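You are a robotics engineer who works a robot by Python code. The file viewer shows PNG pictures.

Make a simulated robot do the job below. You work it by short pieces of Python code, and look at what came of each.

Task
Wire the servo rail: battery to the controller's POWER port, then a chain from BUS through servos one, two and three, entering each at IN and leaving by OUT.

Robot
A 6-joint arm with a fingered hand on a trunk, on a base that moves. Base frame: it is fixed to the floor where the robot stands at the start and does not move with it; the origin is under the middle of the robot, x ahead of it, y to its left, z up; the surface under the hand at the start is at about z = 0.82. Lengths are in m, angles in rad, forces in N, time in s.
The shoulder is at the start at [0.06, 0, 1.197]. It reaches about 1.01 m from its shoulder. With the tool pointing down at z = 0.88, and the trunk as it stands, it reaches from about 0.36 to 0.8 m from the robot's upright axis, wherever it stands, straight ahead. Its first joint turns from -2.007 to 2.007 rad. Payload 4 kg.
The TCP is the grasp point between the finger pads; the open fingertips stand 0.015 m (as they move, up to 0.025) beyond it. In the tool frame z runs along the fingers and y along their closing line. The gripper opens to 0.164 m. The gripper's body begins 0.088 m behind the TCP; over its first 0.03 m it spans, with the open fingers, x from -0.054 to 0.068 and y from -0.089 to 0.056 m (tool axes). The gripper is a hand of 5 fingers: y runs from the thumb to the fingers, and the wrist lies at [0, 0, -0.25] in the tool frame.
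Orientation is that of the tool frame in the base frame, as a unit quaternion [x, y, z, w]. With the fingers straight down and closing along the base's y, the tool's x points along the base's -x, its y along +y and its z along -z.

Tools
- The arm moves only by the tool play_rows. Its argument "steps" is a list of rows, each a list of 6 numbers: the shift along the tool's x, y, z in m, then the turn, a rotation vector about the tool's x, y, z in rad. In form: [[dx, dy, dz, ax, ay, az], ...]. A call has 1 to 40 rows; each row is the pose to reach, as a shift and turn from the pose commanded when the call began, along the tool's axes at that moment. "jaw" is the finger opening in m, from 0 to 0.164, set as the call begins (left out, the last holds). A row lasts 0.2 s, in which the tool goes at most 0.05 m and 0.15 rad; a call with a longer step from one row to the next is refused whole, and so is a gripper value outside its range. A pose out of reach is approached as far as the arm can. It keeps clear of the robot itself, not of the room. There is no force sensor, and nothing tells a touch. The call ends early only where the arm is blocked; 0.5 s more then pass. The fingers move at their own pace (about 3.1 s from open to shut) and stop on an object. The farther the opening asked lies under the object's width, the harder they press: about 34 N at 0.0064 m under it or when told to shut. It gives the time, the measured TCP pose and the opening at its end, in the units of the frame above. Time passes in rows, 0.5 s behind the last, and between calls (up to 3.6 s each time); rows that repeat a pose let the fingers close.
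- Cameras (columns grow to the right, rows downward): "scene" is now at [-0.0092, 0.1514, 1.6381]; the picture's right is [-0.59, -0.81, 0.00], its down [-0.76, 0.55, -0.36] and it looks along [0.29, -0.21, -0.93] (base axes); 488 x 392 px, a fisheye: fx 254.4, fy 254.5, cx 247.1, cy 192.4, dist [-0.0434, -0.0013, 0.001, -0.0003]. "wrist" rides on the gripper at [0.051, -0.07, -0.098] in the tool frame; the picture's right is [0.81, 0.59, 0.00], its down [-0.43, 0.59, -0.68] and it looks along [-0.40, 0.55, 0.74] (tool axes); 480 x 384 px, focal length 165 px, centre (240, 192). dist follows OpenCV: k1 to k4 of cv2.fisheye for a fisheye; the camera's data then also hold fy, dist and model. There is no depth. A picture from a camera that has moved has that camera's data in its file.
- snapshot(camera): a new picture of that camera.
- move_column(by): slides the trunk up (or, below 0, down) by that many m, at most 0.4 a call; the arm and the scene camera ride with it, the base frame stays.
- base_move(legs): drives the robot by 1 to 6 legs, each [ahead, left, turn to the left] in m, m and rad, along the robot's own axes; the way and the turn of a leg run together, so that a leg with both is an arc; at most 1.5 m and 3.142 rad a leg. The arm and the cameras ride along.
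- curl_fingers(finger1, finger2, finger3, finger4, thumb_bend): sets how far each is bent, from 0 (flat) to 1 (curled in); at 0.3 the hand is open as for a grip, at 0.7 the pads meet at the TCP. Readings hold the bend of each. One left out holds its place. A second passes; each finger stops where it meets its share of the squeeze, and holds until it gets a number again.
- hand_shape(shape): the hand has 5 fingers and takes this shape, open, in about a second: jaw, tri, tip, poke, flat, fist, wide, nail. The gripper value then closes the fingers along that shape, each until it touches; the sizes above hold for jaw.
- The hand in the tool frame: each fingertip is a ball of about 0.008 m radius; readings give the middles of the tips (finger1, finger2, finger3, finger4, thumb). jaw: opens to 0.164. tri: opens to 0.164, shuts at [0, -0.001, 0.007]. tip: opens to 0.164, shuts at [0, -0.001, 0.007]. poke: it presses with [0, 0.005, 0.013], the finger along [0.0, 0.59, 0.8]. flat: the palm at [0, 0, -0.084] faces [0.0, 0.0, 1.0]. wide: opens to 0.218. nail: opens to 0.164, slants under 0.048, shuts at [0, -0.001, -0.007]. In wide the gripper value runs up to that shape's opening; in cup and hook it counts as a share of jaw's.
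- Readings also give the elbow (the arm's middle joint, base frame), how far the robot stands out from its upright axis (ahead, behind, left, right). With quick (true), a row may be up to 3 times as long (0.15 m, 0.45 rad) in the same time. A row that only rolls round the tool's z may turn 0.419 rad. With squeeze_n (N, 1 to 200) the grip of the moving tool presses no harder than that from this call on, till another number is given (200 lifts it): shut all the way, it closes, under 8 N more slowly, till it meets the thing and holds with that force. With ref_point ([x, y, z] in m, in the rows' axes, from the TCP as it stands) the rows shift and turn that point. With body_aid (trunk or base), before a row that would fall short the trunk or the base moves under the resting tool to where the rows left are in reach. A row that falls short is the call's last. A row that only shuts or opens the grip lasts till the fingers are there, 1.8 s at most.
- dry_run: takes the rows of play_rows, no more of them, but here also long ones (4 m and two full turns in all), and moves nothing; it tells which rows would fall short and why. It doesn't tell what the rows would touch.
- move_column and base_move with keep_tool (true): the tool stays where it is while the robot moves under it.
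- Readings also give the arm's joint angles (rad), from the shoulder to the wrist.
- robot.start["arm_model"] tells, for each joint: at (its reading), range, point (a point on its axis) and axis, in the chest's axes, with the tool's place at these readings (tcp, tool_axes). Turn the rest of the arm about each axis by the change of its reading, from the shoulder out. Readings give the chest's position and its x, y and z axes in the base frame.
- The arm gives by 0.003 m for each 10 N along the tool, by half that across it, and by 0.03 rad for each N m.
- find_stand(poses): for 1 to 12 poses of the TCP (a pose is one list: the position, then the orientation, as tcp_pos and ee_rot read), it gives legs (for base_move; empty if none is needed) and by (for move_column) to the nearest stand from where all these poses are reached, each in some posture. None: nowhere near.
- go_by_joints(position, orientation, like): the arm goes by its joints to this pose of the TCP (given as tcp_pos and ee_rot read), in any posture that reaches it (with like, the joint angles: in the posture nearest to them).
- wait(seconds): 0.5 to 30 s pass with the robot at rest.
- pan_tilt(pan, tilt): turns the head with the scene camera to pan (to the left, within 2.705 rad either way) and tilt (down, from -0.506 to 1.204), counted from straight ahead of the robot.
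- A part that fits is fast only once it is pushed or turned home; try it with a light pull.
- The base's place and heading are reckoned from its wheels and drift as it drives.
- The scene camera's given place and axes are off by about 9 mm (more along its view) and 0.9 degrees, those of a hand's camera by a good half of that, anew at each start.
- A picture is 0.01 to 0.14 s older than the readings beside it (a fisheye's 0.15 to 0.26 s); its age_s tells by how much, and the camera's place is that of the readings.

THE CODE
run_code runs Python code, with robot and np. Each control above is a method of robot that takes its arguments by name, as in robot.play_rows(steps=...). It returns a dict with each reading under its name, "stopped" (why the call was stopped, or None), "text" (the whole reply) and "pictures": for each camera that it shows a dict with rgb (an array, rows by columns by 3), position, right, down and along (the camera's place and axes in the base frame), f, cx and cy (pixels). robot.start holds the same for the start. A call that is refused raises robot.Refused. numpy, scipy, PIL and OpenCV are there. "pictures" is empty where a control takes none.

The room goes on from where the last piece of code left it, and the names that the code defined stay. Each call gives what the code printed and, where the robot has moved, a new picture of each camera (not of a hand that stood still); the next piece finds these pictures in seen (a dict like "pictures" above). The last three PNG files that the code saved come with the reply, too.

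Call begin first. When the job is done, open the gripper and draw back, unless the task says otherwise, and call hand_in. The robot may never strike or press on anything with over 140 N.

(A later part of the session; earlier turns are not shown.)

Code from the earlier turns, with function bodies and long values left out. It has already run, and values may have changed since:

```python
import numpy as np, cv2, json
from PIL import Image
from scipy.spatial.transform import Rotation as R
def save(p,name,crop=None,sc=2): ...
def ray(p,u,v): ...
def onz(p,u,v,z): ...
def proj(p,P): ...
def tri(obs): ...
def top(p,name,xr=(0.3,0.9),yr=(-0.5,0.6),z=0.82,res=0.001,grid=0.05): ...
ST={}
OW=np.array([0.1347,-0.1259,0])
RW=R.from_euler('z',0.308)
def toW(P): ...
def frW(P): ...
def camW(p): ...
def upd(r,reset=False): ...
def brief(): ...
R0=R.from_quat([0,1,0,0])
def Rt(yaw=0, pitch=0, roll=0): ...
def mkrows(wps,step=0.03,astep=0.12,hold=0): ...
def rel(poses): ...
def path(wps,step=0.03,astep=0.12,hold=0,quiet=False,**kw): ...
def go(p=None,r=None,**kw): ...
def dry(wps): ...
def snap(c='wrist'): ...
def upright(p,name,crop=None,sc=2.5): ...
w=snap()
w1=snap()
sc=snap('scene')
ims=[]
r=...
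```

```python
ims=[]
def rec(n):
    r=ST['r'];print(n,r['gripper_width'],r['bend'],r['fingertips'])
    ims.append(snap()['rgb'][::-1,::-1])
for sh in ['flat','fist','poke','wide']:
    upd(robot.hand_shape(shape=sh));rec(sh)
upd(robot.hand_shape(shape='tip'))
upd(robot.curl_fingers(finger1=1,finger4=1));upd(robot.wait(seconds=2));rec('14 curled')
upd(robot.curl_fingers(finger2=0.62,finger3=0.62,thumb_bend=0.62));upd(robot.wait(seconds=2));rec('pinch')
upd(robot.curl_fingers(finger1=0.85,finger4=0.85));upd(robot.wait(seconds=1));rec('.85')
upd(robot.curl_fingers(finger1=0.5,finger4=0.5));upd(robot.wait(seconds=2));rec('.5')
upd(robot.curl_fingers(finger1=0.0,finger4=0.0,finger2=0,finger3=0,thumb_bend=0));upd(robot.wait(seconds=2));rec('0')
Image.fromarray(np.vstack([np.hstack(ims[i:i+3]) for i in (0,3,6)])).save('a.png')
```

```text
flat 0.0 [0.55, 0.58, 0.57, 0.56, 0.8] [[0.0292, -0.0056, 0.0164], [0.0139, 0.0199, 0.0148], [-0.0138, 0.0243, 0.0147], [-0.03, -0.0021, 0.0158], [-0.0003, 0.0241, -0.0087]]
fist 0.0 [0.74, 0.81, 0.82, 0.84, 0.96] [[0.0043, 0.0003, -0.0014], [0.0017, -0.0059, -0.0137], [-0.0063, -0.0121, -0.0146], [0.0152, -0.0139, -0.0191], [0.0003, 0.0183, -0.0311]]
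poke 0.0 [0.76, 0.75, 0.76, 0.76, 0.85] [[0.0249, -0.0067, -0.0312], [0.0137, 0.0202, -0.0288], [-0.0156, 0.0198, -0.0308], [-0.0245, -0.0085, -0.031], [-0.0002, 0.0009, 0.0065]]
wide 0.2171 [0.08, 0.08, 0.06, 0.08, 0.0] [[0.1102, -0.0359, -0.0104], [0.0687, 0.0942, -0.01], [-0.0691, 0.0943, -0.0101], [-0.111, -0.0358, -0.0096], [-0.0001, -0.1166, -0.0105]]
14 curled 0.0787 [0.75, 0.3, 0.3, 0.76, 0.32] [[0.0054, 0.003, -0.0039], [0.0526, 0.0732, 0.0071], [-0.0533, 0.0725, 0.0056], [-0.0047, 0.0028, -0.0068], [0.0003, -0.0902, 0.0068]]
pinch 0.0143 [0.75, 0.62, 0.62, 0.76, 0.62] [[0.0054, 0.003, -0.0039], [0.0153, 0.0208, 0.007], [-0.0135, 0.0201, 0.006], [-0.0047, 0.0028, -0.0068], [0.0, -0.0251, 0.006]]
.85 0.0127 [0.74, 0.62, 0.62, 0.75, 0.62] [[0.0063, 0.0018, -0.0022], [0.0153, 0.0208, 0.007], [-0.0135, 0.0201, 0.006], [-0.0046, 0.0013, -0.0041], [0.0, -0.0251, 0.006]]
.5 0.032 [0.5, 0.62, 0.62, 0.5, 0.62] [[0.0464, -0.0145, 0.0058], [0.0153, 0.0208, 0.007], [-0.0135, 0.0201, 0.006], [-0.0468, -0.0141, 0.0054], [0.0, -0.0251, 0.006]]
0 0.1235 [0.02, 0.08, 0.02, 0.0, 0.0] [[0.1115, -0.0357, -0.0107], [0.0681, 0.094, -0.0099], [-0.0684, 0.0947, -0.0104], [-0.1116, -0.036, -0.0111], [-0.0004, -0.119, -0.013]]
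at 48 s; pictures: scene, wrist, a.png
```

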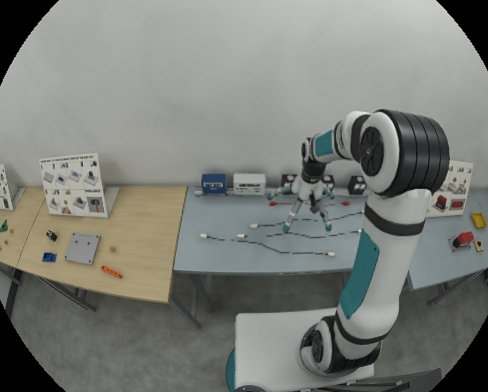

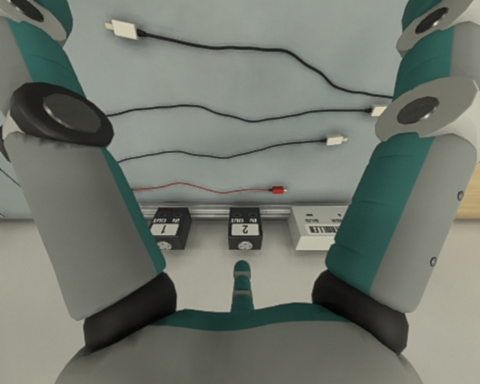

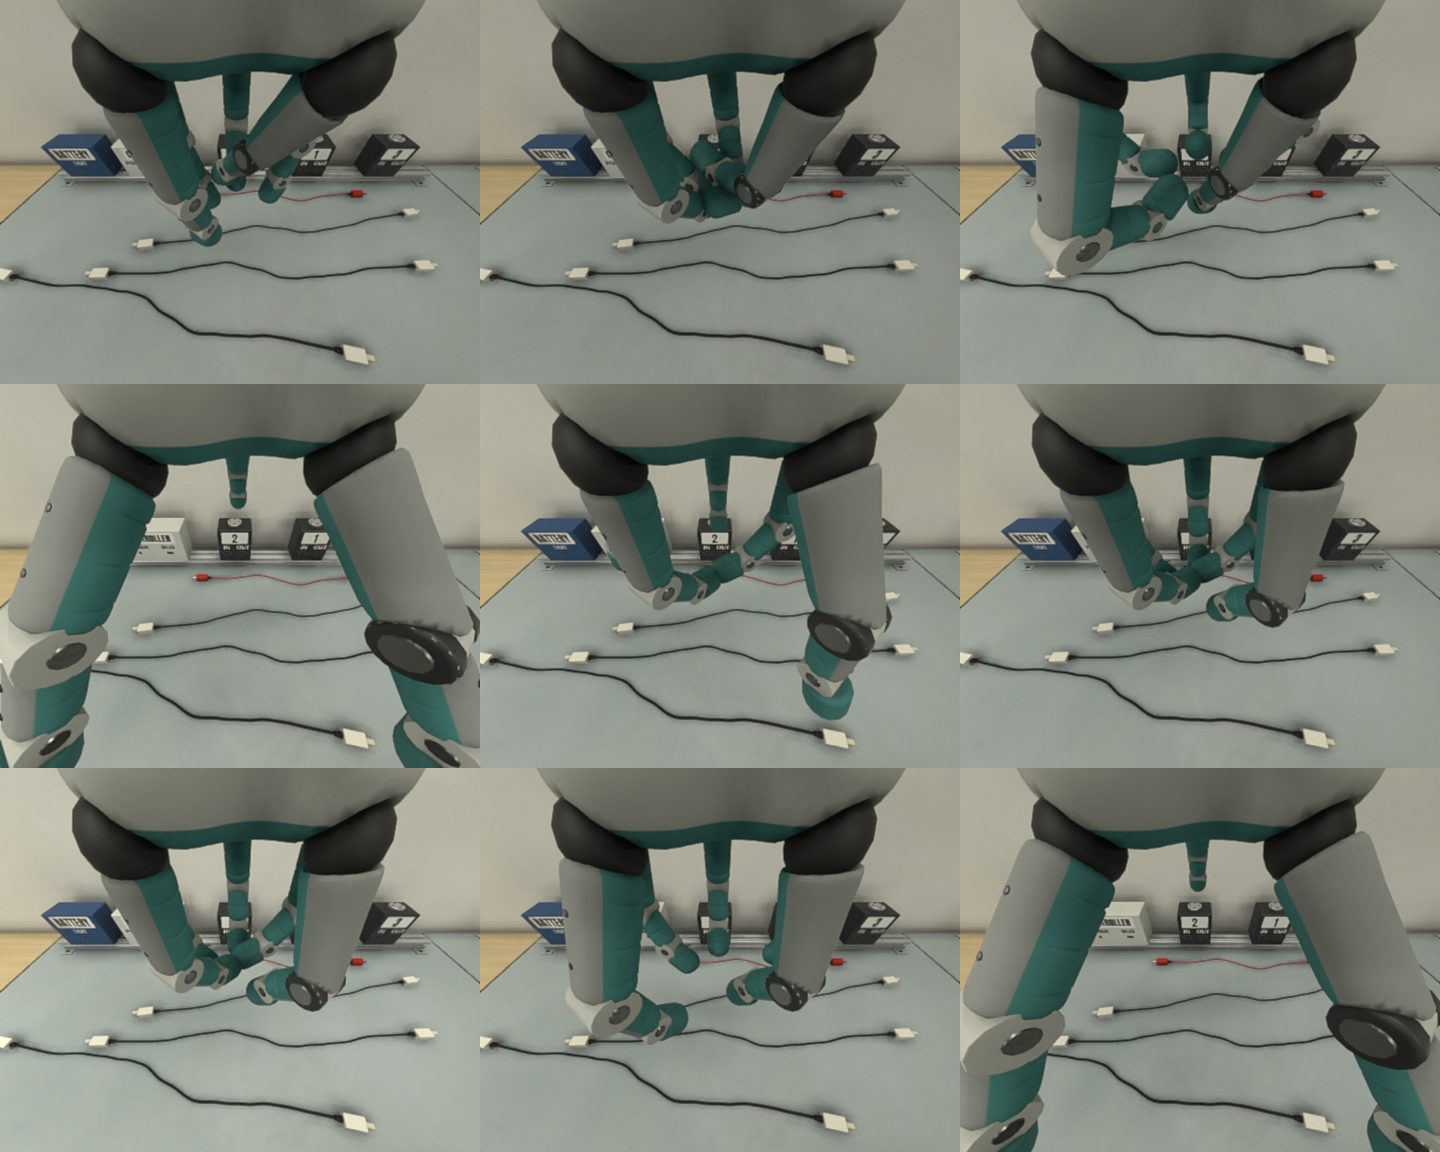

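```python
V={}
V['a']=snap()
def show(p,name,crop=None,sc=4,marks=None,grid=20,gamma=1.0):
    # picture turned by 180 deg; ticks give ORIGINAL pixel coordinates
    x0,y0,x1,y1=crop or (0,0,480,384)
    im=p['rgb'][y0:y1,x0:x1]
    if gamma!=1: im=(255*(im/255.)**gamma).astype(np.uint8)
    im=cv2.resize(np.ascontiguousarray(im),None,fx=sc,fy=sc,interpolation=cv2.INTER_CUBIC)
    im=np.ascontiguousarray(im[::-1,::-1]);H,Wd=im.shape[:2]
    f=lambda u,v:(int(round(Wd-(u-x0+0.5)*sc)),int(round(H-(v-y0+0.5)*sc)))
    if grid:
        for u in range(-(-x0//grid)*grid,x1,grid):
            c=f(u,y0)[0];cv2.line(im,(c,0),(c,8),(255,255,0),1);cv2.putText(im,str(u),(c-12,20),0,0.38,(255,255,0),1)
        for v in range(-(-y0//grid)*grid,y1,grid):
            c=f(x0,v)[1];cv2.line(im,(0,c),(8,c),(255,255,0),1);cv2.putText(im,str(v),(10,c+4),0,0.38,(255,255,0),1)
    if marks is not None:
        for u,v in np.reshape(marks,(-1,2)):
            if abs(u)<5e3 and abs(v)<5e3: cv2.circle(im,f(u,v),2,(255,0,255),-1)
    if name: Image.fromarray(im).save(name)
    return im
go([0.60,0.0,0.93],Rt(-54,20))
V['b']=snap()
show(V['a'],'a.png',(140,160,340,280),6,grid=10)
show(V['b'],'b.png',(140,120,340,260),6,grid=10)
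```

```text
t 49.4 p [ 0.5987 -0.0002  0.9325] err [-0.0013 -0.0002  0.0025] rerr [-0.0041  0.0001 -0.0001] w 0.1235 stop None J [0.002, 0.496, 0.0, 2.087, -0.009, 0.209, -0.623]
at 49 s; pictures: scene, wrist, a.png, b.png
```

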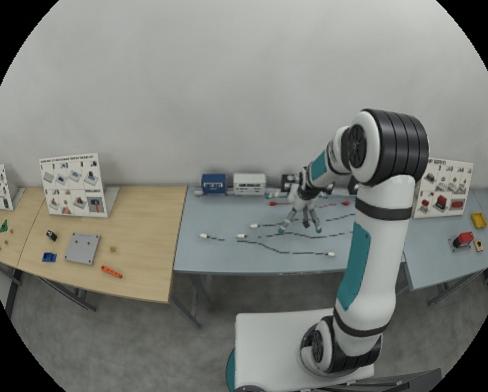

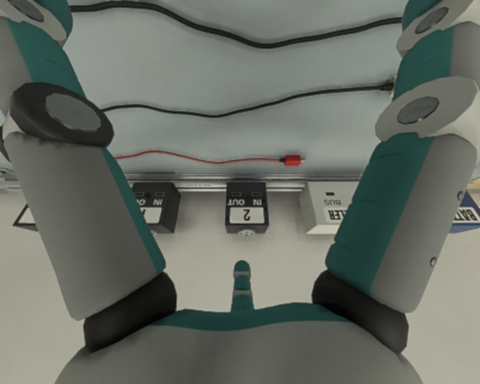

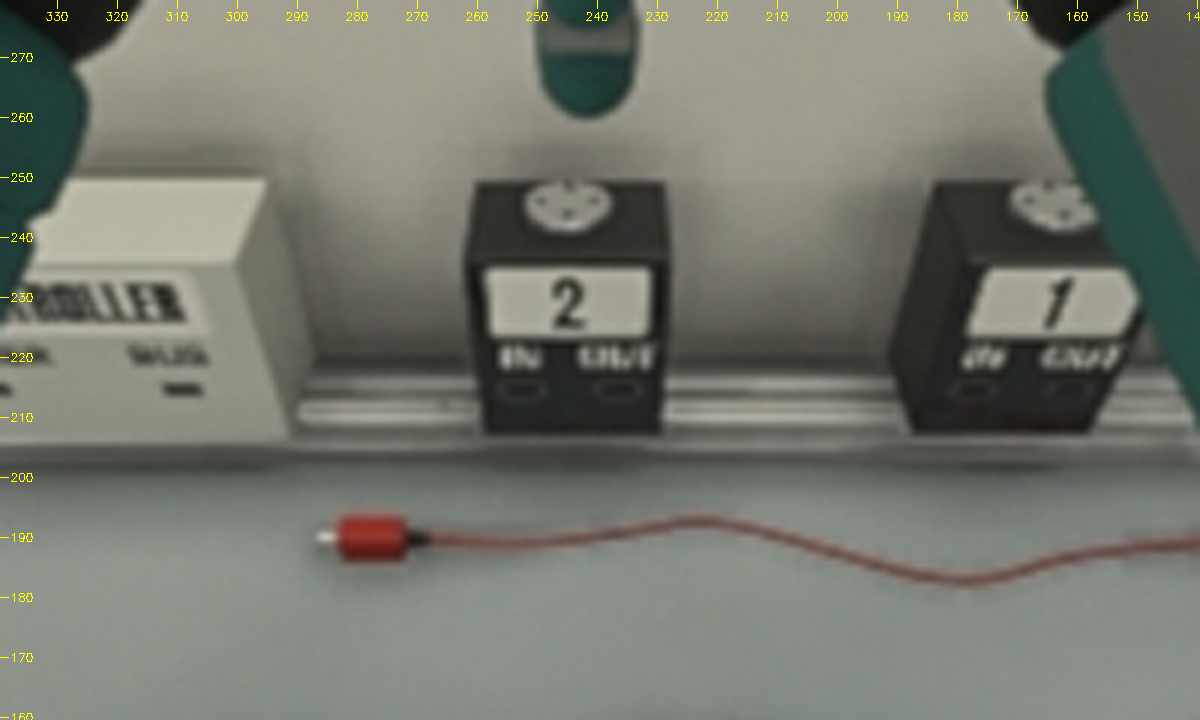

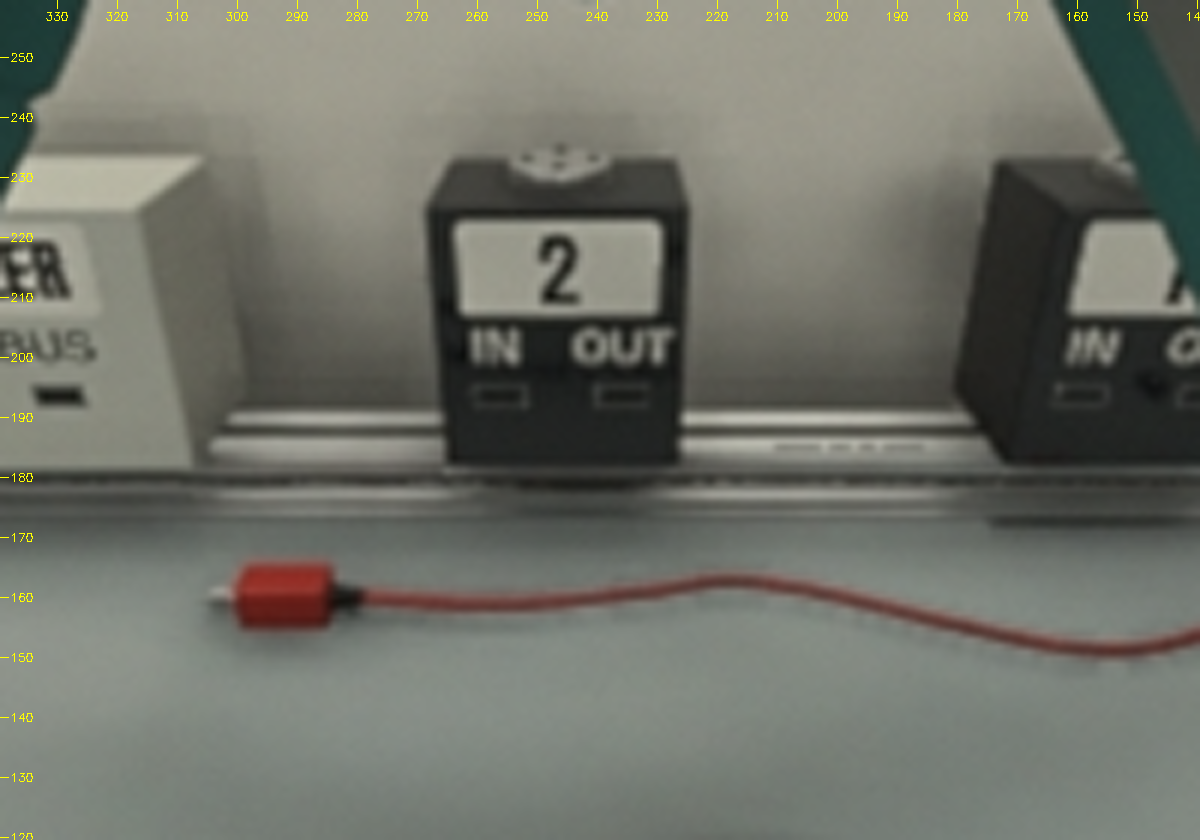

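```python
go([0.61,0.10,0.92],Rt(-54,20));V['c']=snap()
go([0.61,0.20,0.92],Rt(-54,20));V['d']=snap()
go([0.61,0.32,0.92],Rt(-54,20));V['e']=snap()
show(V['c'],'a.png',(140,120,340,260),6,grid=10)
show(V['d'],'b.png',(140,120,340,260),6,grid=10)
show(V['e'],'c.png',(140,120,340,260),6,grid=10)
```

```text
t 50.7 p [0.6072 0.0981 0.9218] err [-0.0028 -0.0019  0.0018] rerr [-0.0053  0.001  -0.0029] w 0.1235 stop None J [-0.211, 0.552, 0.0, 2.021, -0.325, 0.239, -0.113]
t 51.9 p [0.6081 0.1989 0.9183] err [-0.0019 -0.0011 -0.0017] rerr [-0.0064 -0.0006 -0.0031] w 0.1235 stop None J [-0.407, 0.613, 0.0, 1.913, -0.456, 0.325, 0.192]
t 53.3 p [0.6079 0.3181 0.9209] err [-0.0021 -0.0019  0.0009] rerr [-0.0028 -0.0012  0.002 ] w 0.1235 stop None J [-0.604, 0.719, 0.0, 1.702, -0.45, 0.469, 0.356]
at 53 s; pictures: scene, wrist, a.png, b.png, c.png
```

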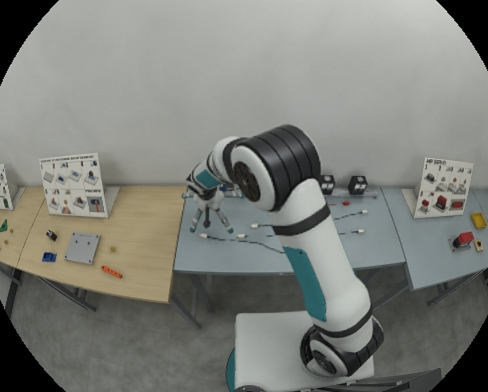

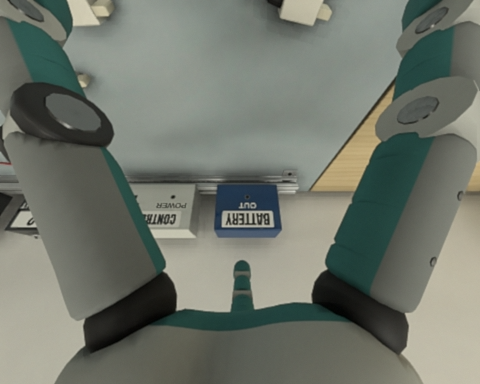

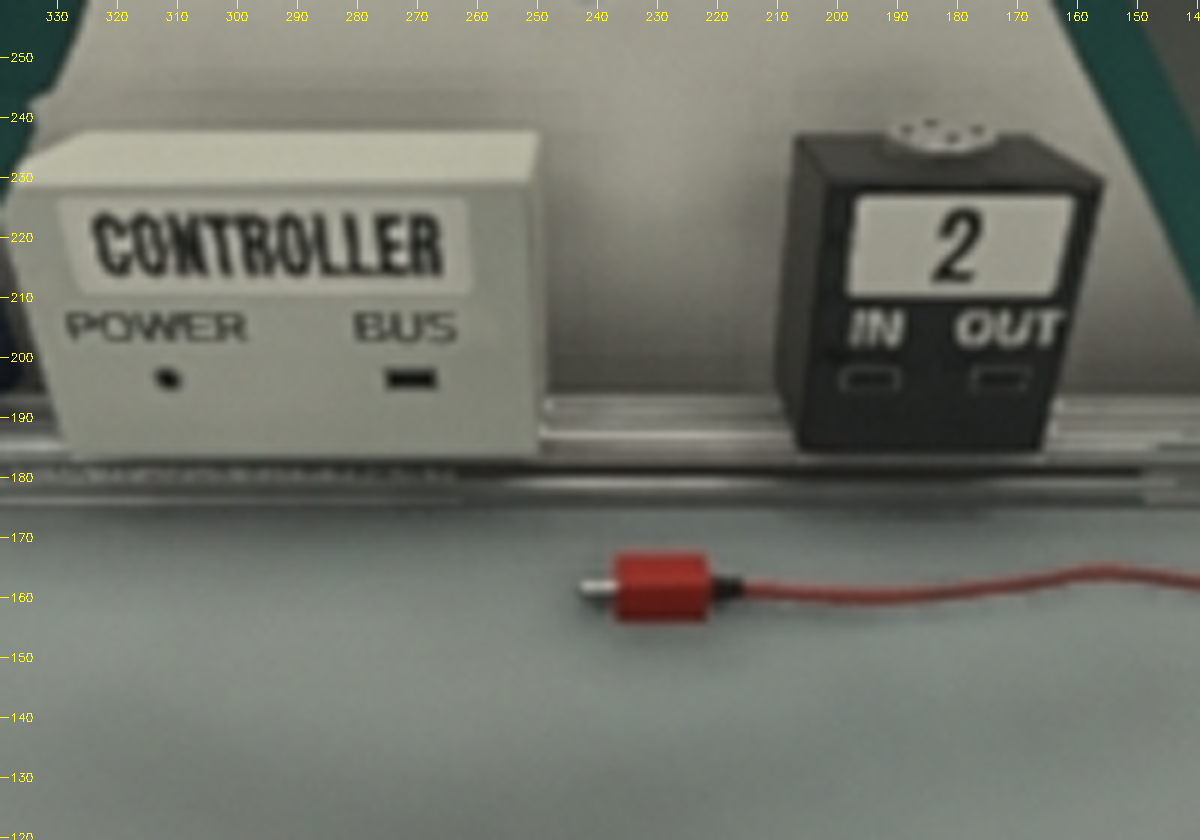

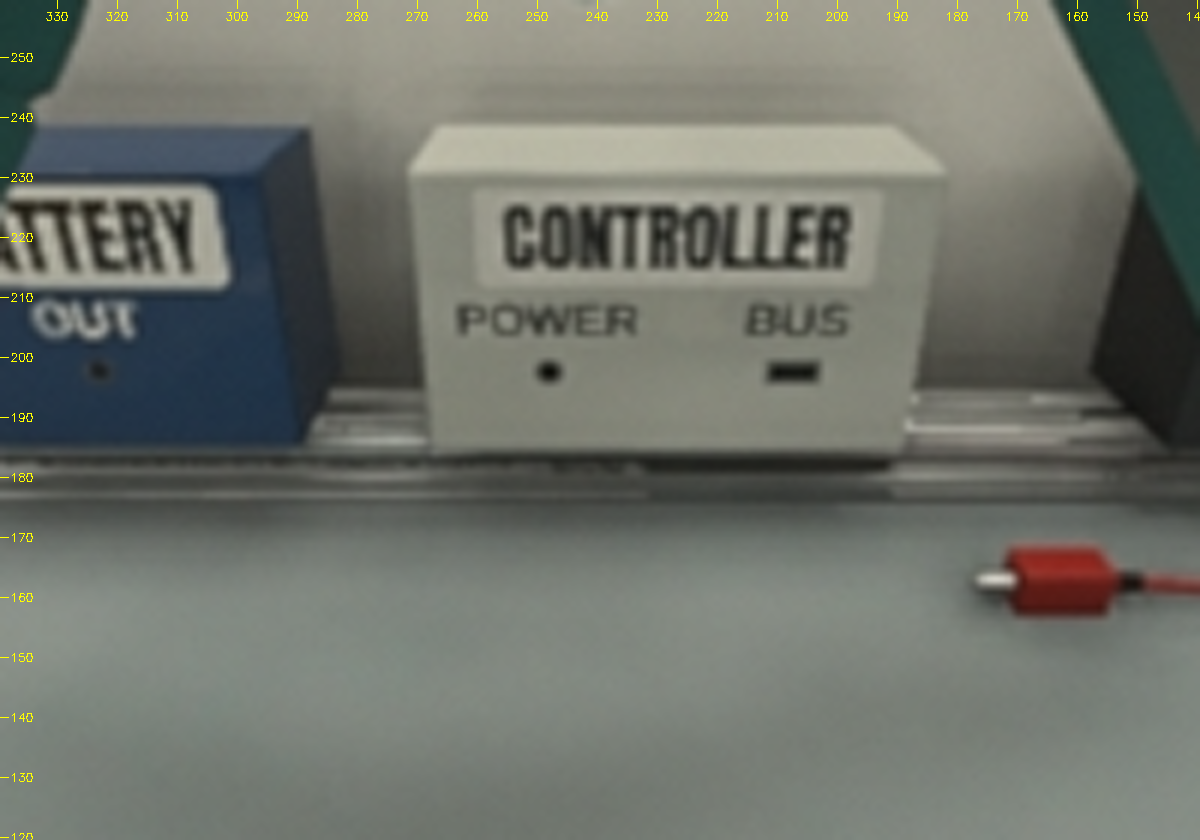

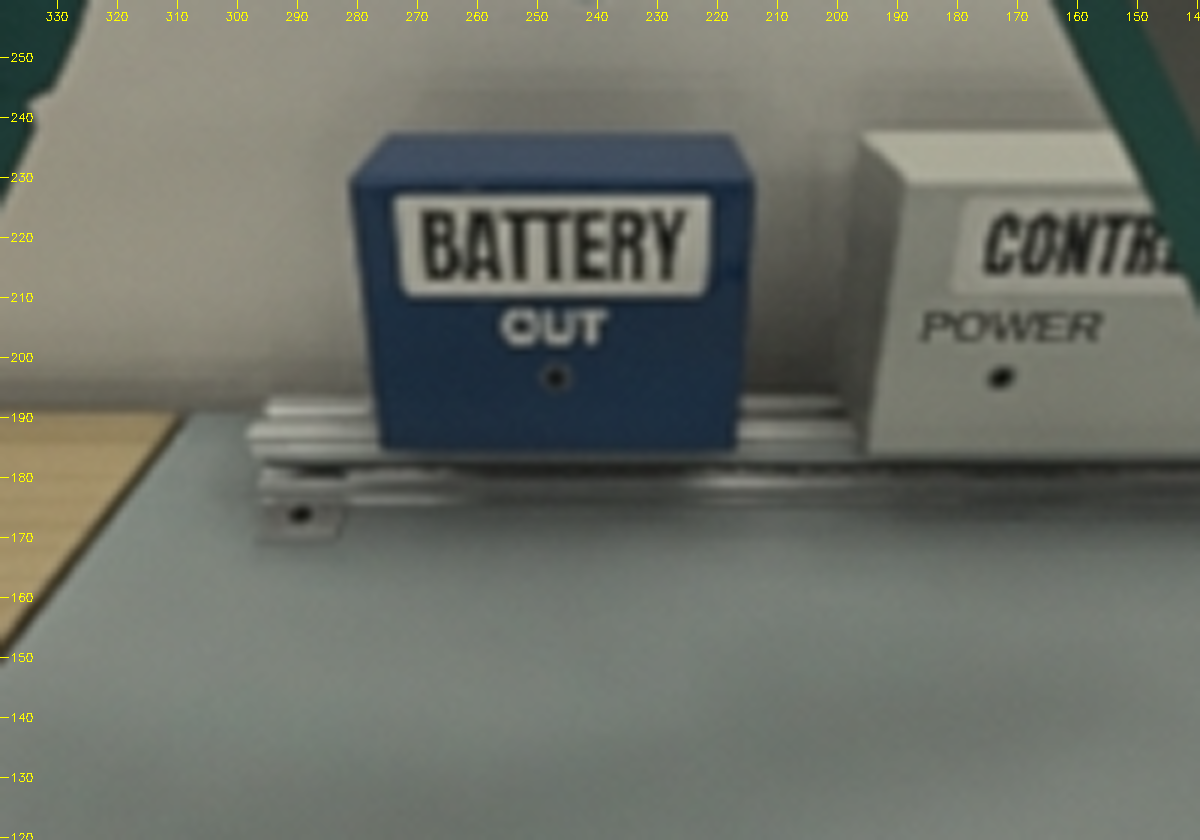

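```python
def T(n,**k):
    X,e=tri([(V[a],*uv) for a,uv in k.items()]);print(n,X,e);return X
T('s2 TL',a=(262,236),b=(268.2,224.5),c=(201,229))
T('s2 TR',a=(227.7,236),b=(224.5,224.5),c=(155.3,229))
T('s2 BL',a=(259,207),b=(264.8,182),c=(206,184.2))
T('s2 BR',a=(229,207),b=(226.2,182),c=(166,184.2))
T('s2 TLback',a=(260,249),b=(264,233),c=(207,237))
T('s2 IN',a=(252.5,214.6),b=(256.2,193.6),c=(194.5,196.3))
T('s2 OUT',a=(236.8,214.6),b=(236,193.6),c=(173,196.3))
T('BUS',a=(309,214.7),b=(329.6,193.6),c=(271,196.3),d=(207.4,197.5))
T('POWER',c=(311.6,196.4),d=(248,197.6),e=(172.7,196.7))
T('BAT',d=(323,197.8),e=(247,196.7))
T('rednose',a=(286.5,190),b=(304.7,160),c=(242.6,162),d=(177,163))
go([0.61,-0.10,0.92],Rt(-54,20));V['f']=snap()
go([0.61,-0.22,0.92],Rt(-54,20));V['g']=snap()
go([0.61,-0.32,0.92],Rt(-54,20));V['h']=snap()
show(V['f'],'a.png',(140,120,340,260),6,grid=10)
show(V['g'],'b.png',(140,120,340,260),6,grid=10)
show(V['h'],'c.png',(140,120,340,260),6,grid=10)
```

```text
s2 TL [0.7275 0.0418 0.922 ] [[0.1, -0.0], [-0.1, 0.4], [-0.0, -0.4]]
s2 TR [ 0.7271 -0.024   0.9223] [[-0.1, -0.0], [0.1, 0.4], [0.0, -0.4]]
s2 BL [0.7273 0.0418 0.8474] [[-0.1, -0.0], [0.1, 0.4], [0.0, -0.4]]
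s2 BR [ 0.7284 -0.025   0.8468] [[0.1, 0.1], [-0.1, 0.4], [-0.1, -0.5]]
s2 TLback [0.7753 0.0418 0.9231] [[0.1, 0.2], [0.1, 0.2], [-0.2, -0.4]]
s2 IN [0.7264 0.026  0.8702] [[-0.1, -0.0], [0.1, 0.4], [0.0, -0.4]]
s2 OUT [ 0.7253 -0.0075  0.8709] [[-0.1, -0.1], [0.0, 0.4], [0.1, -0.3]]
BUS [0.7277 0.1476 0.8694] [[0.1, 0.0], [-0.1, 0.5], [0.2, -0.3], [-0.1, -0.3]]
POWER [0.727  0.2114 0.8708] [[0.1, 0.4], [-0.2, 0.5], [0.1, -0.9]]
BAT [0.7275 0.3291 0.8705] [[-0.0, 0.6], [0.0, -0.6]]
rednose [0.6955 0.1024 0.8261] [[0.2, 0.1], [-0.4, 1.0], [0.3, -0.5], [-0.3, -0.7]]
t 56.8 p [ 0.6083 -0.1006  0.9207] err [-0.0017 -0.0006  0.0007] rerr [-0.0008 -0.0026 -0.0002] w 0.1235 stop None J [0.215, 0.557, 0.0, 2.016, 0.311, 0.236, -1.134]
t 58.7 p [ 0.6071 -0.2194  0.9193] err [-0.0029  0.0006 -0.0007] rerr [-0.0028 -0.0012  0.002 ] w 0.1235 stop None J [0.445, 0.625, 0.0, 1.885, 0.449, 0.342, -1.475]
t 59.9 p [ 0.6095 -0.3199  0.9205] err [-0.0005  0.0001  0.0005] rerr [-0.0017  0.0004  0.0022] w 0.1235 stop None J [0.607, 0.728, 0.0, 1.693, 0.447, 0.469, -1.613]
at 60 s; pictures: scene, wrist, a.png, b.png, c.png
```

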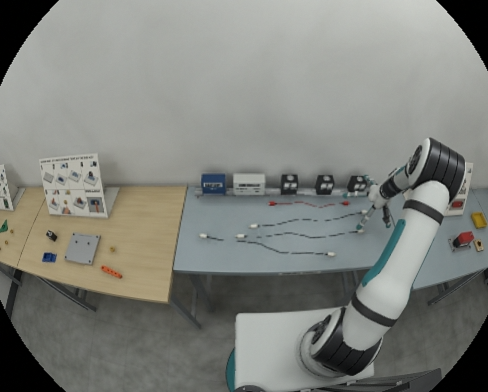

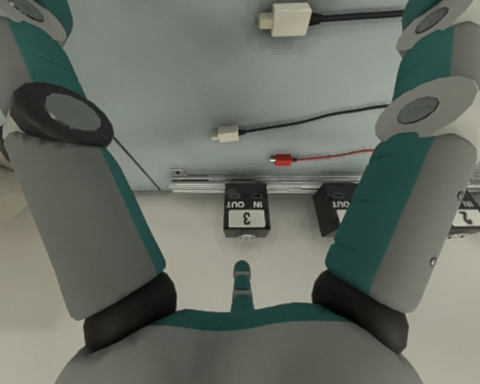

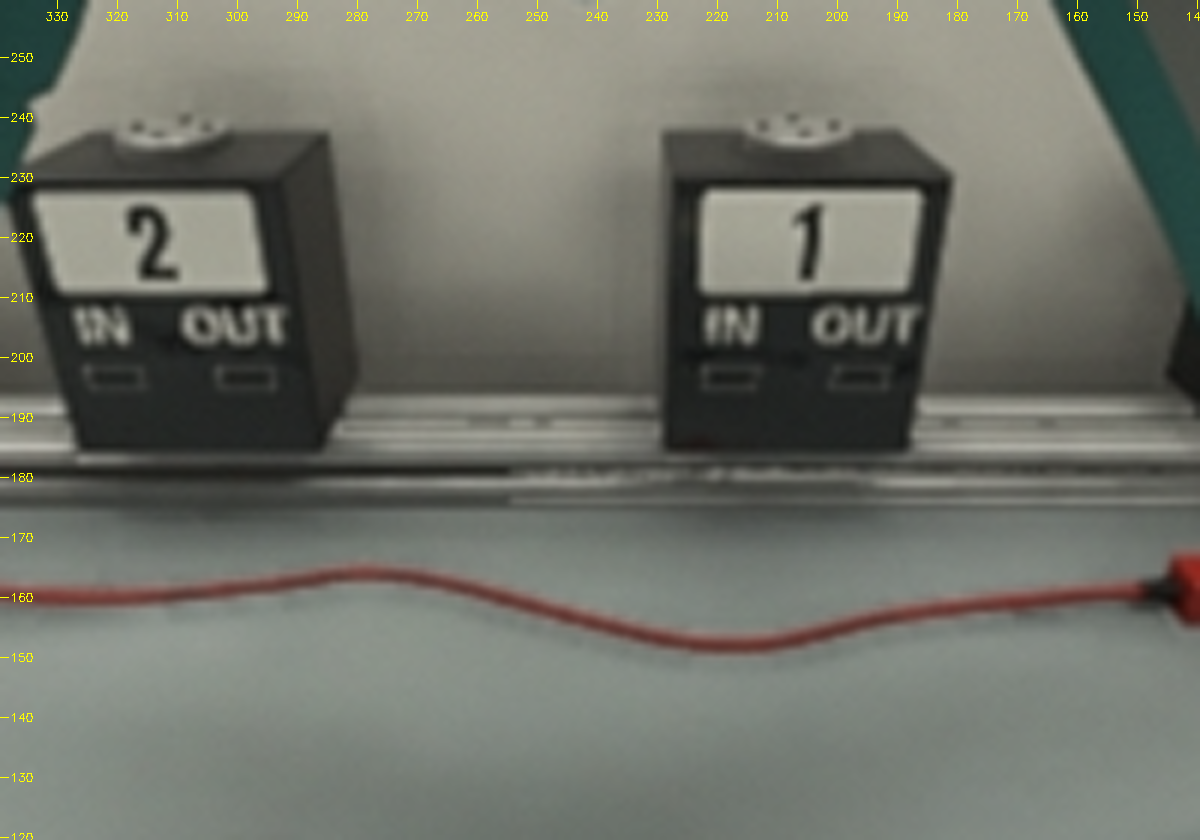

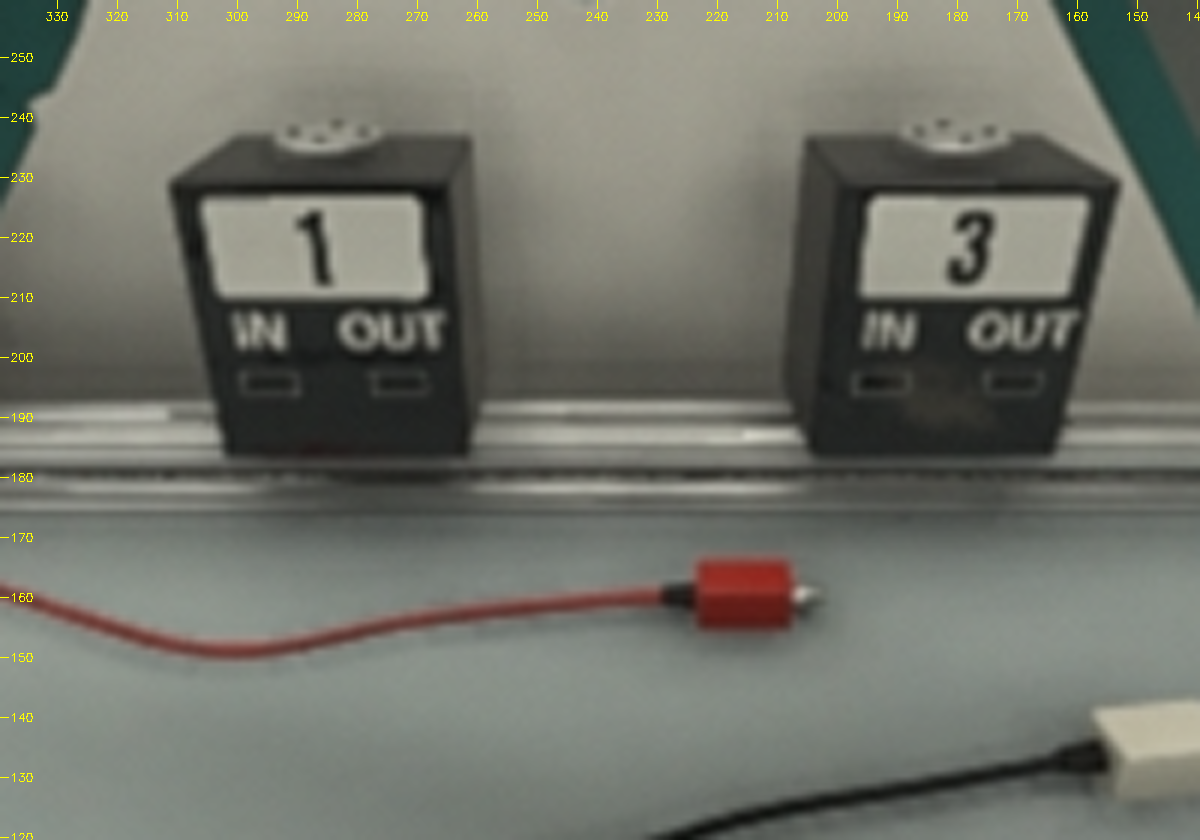

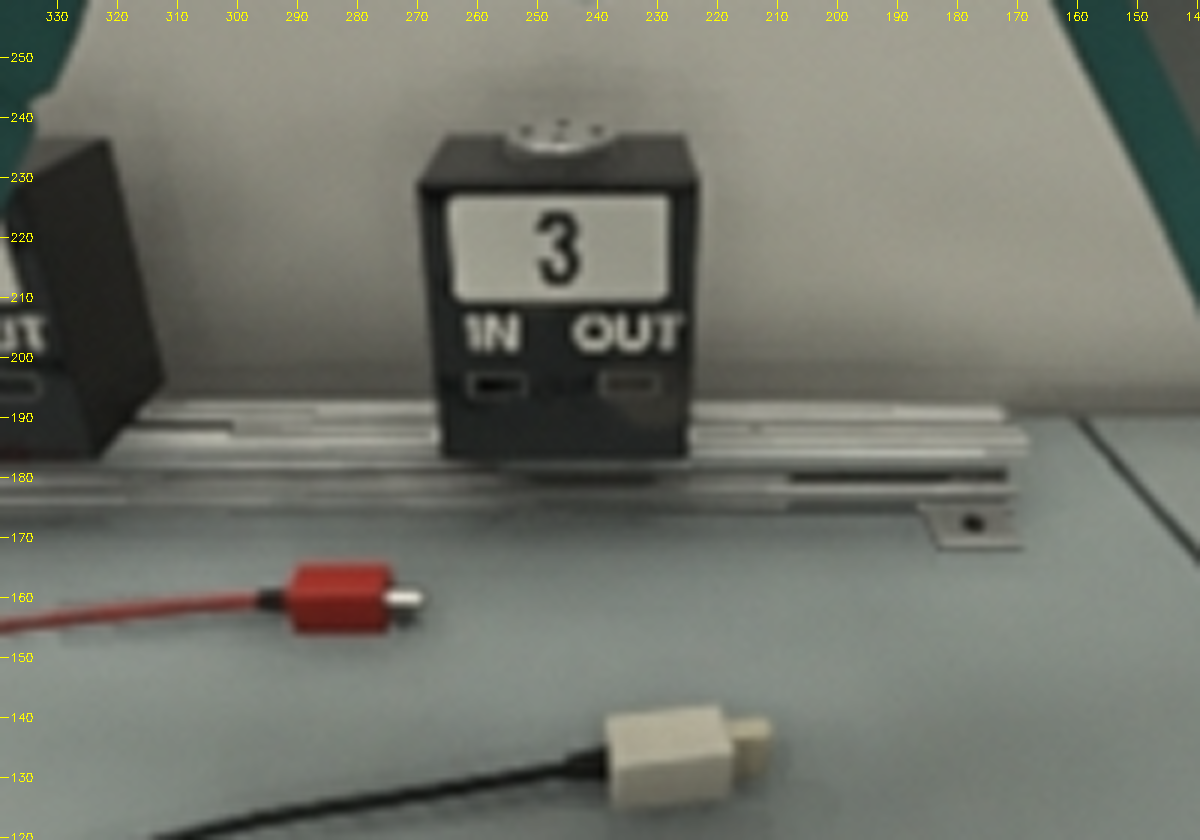

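```python
T('s1 IN',f=(217.7,196.6),g=(294.5,195.7),b=(159.3,193.7))
T('s1 OUT',f=(196.2,196.7),g=(273,195.6))
T('s3 IN',g=(192.6,195.8),h=(256.6,195.4))
T('s3 OUT',g=(170.6,195.8),h=(234.6,195.5))
show(V['h'],'a.png',(240,0,360,60),10,grid=10)
go([0.60,-0.33,0.875],Rt(-54,15));V['i']=snap()
show(V['i'],'b.png',(150,0,350,200),5,grid=10)
go([0.62,-0.28,0.875],Rt(-54,15));V['j']=snap()
show(V['j'],'c.png',(100,0,350,200),5,grid=10)
```

```text
s1 IN [ 0.7267 -0.135   0.8697] [[0.2, -0.6], [-0.1, 0.8], [-0.2, -0.1]]
s1 OUT [ 0.726  -0.1688  0.8701] [[-0.0, -0.8], [0.0, 0.8]]
s3 IN [ 0.721  -0.294   0.8713] [[-0.0, -0.2], [0.0, 0.2]]
s3 OUT [ 0.7206 -0.3278  0.8717] [[-0.0, -0.2], [0.0, 0.2]]
t 60.8 p [ 0.5985 -0.329   0.8756] err [-0.0015  0.001   0.0006] rerr [ 0.0021 -0.0022  0.0027] w 0.1235 stop None J [0.611, 0.831, 0.0, 1.623, 0.33, 0.492, -1.518]
t 61.7 p [ 0.6131 -0.2808  0.8736] err [-0.0069 -0.0008 -0.0014] rerr [ 0.0018 -0.0082 -0.0101] w 0.1235 stop None J [0.524, 0.81, 0.0, 1.676, 0.321, 0.44, -1.417]
at 62 s; pictures: scene, wrist, a.png, b.png, c.png
```

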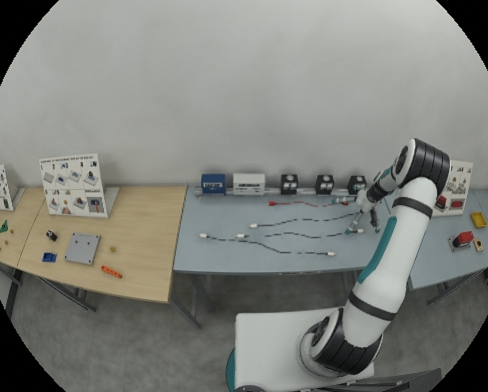

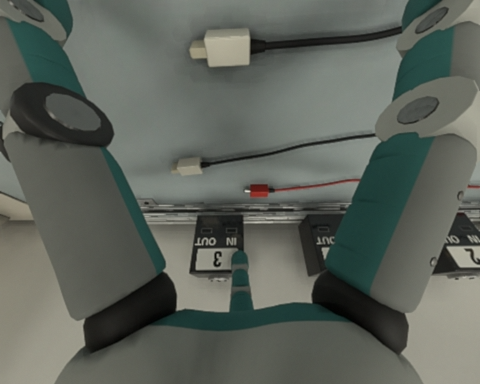

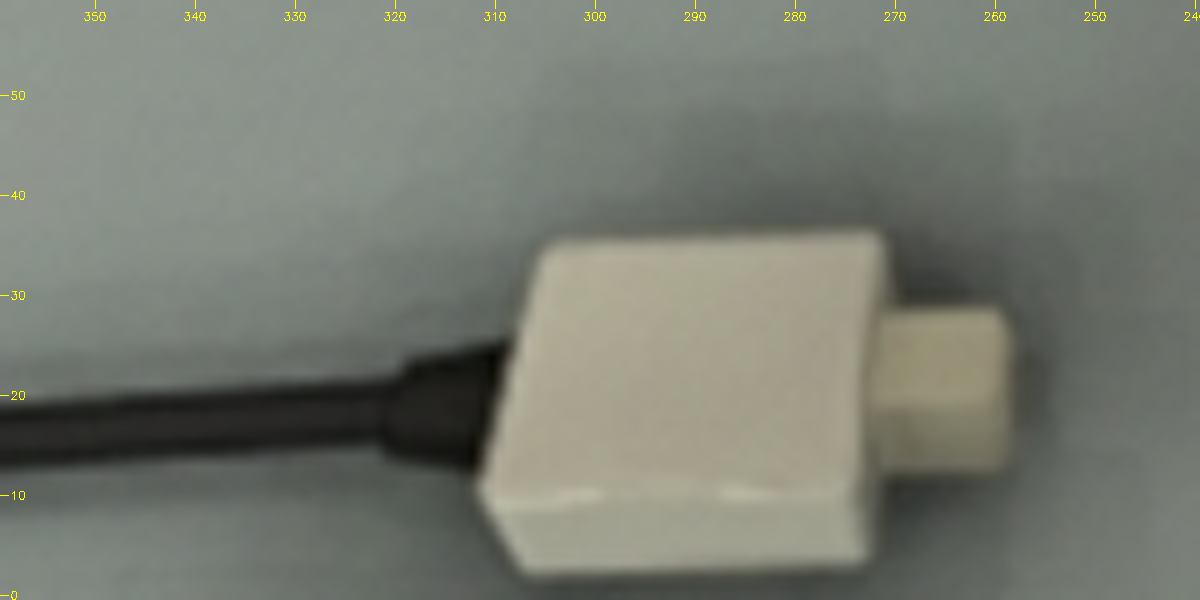

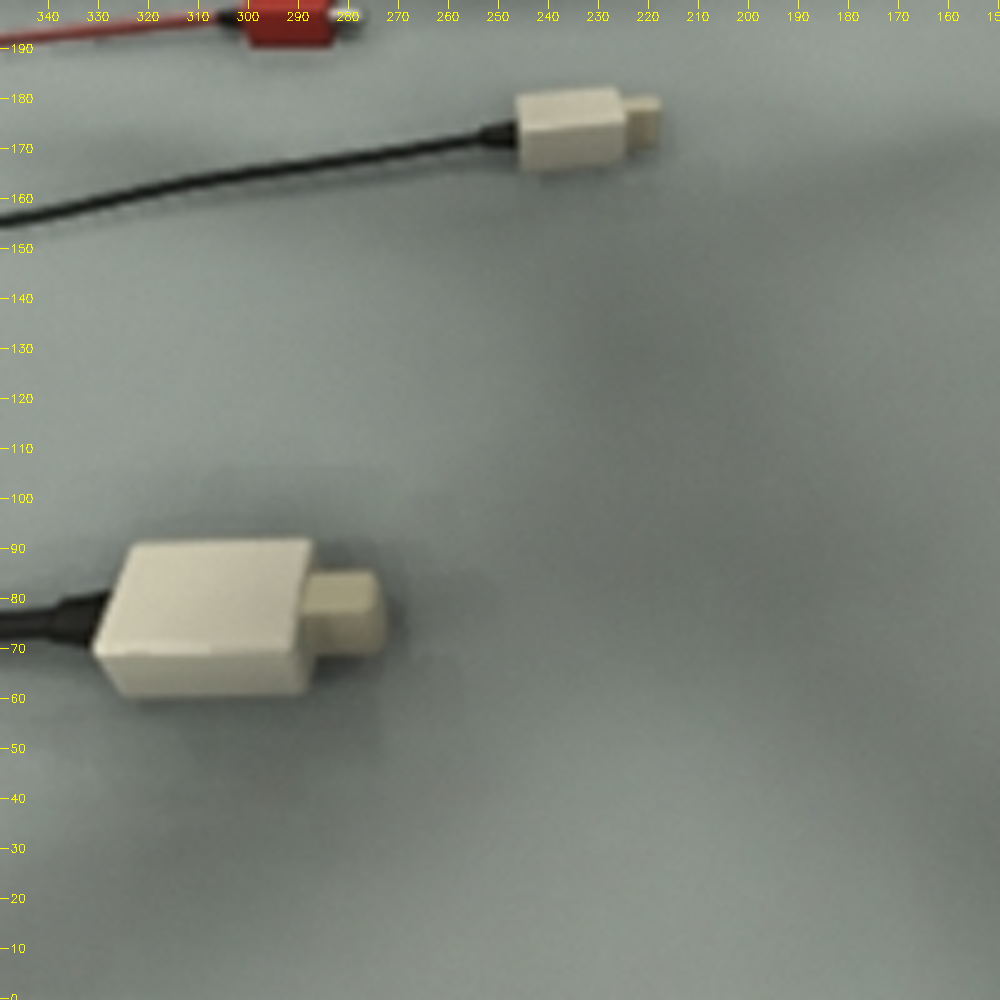

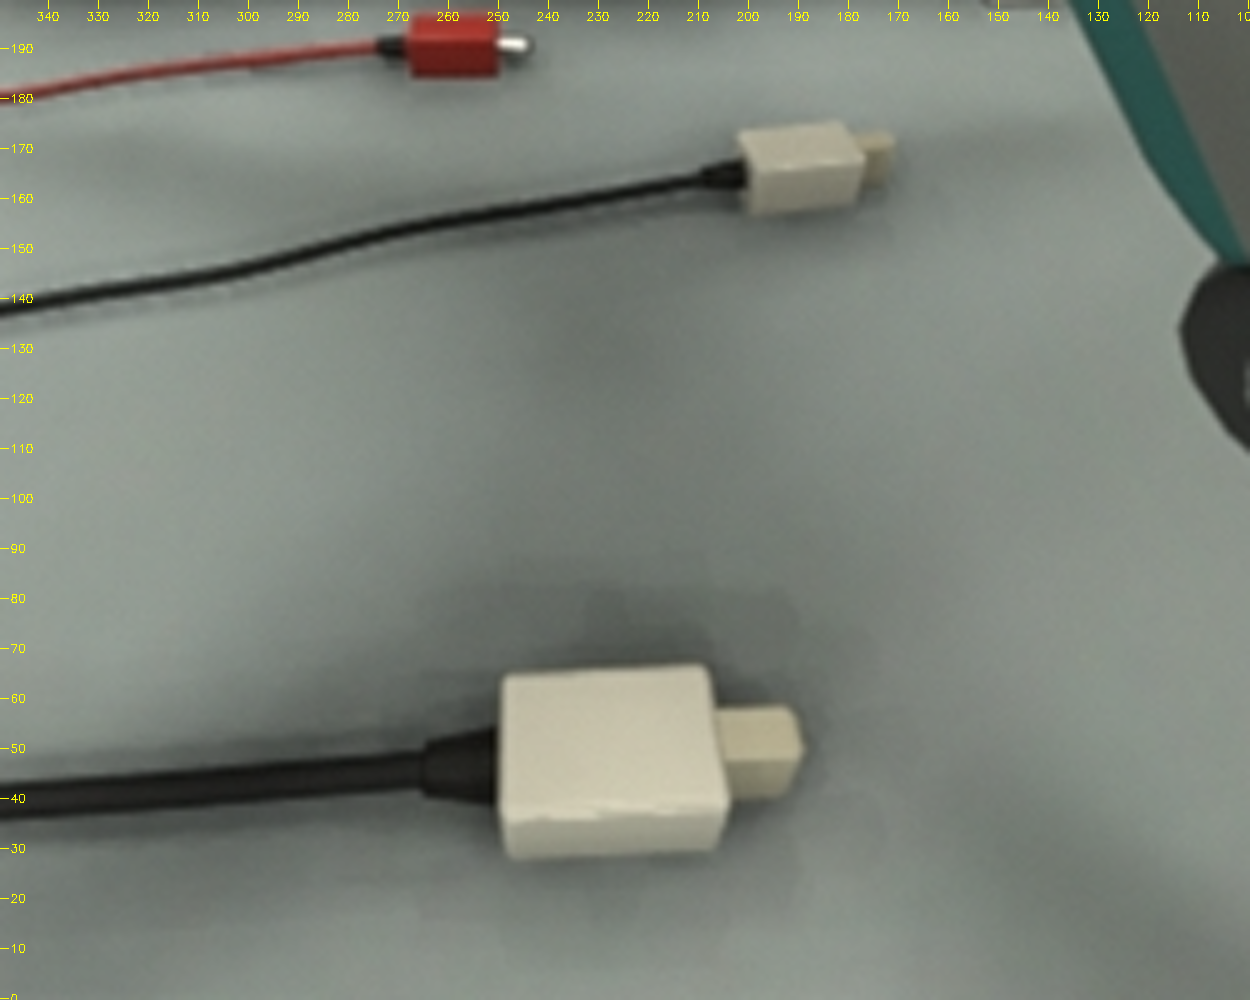

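```python
go([0.57,-0.28,0.885],Rt(-54,15));V['k']=snap()
T('top rear near',h=(311.3,10.3),i=(330.5,69.3),j=(249.8,38.5))
T('top rear far',h=(305,35.3),i=(322.7,90.7),j=(248.8,64.8))
T('top front near',h=(273.3,10.5),i=(290.7,69.8),j=(204,39.5))
T('top front far',h=(271.3,36.4),i=(287.4,91.6),j=(208.3,66.6))
T('bot rear near',h=(307,2),i=(324.8,60.5),j=(248,28))
T('bot front near',h=(272.7,3),i=(289,60.8),j=(206.5,29.6))
T('nose top far',h=(260,28.8),i=(275.3,85.3),j=(192.5,58.4))
T('nose top near',h=(260,19.5),i=(276,77.2),j=(191.5,48.5))
T('nose bot near',h=(260,12.4),i=(276,69),j=(193,40.2))
show(V['k'],'a.png',None,2.5)
```

```text
t 62.5 p [ 0.5689 -0.2804  0.8856] err [-0.0011 -0.0004  0.0006] rerr [-0.     -0.0054  0.0005] w 0.1235 stop None J [0.565, 0.714, 0.0, 1.826, 0.375, 0.4, -1.527]
top rear near [ 0.5331 -0.2741  0.8314] [[0.4, 0.2], [-0.2, -0.2], [-0.2, -0.0]]
top rear far [ 0.5445 -0.2743  0.8328] [[0.5, -0.4], [-0.2, -0.3], [-0.2, 0.8]]
top front near [ 0.5333 -0.2982  0.8312] [[0.8, 0.3], [-0.5, -0.4], [-0.3, 0.1]]
top front far [ 0.545  -0.2976  0.8332] [[0.7, -0.5], [-0.5, -0.2], [-0.1, 0.8]]
bot rear near [ 0.532  -0.275   0.8206] [[0.8, 0.1], [-0.1, -0.9], [-0.6, 1.1]]
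bot front near [ 0.5324 -0.2977  0.8208] [[0.8, -0.2], [-0.4, -0.6], [-0.3, 1.0]]
nose top far [ 0.5415 -0.306   0.8322] [[0.5, -0.4], [-0.3, -0.5], [-0.1, 1.0]]
nose top near [ 0.5378 -0.3061  0.8298] [[0.8, -0.1], [-0.5, -0.7], [-0.3, 0.9]]
nose bot near [ 0.5361 -0.3058  0.8232] [[1.0, -0.4], [-0.7, -0.3], [-0.3, 0.8]]
at 63 s; pictures: scene, wrist, a.png
```

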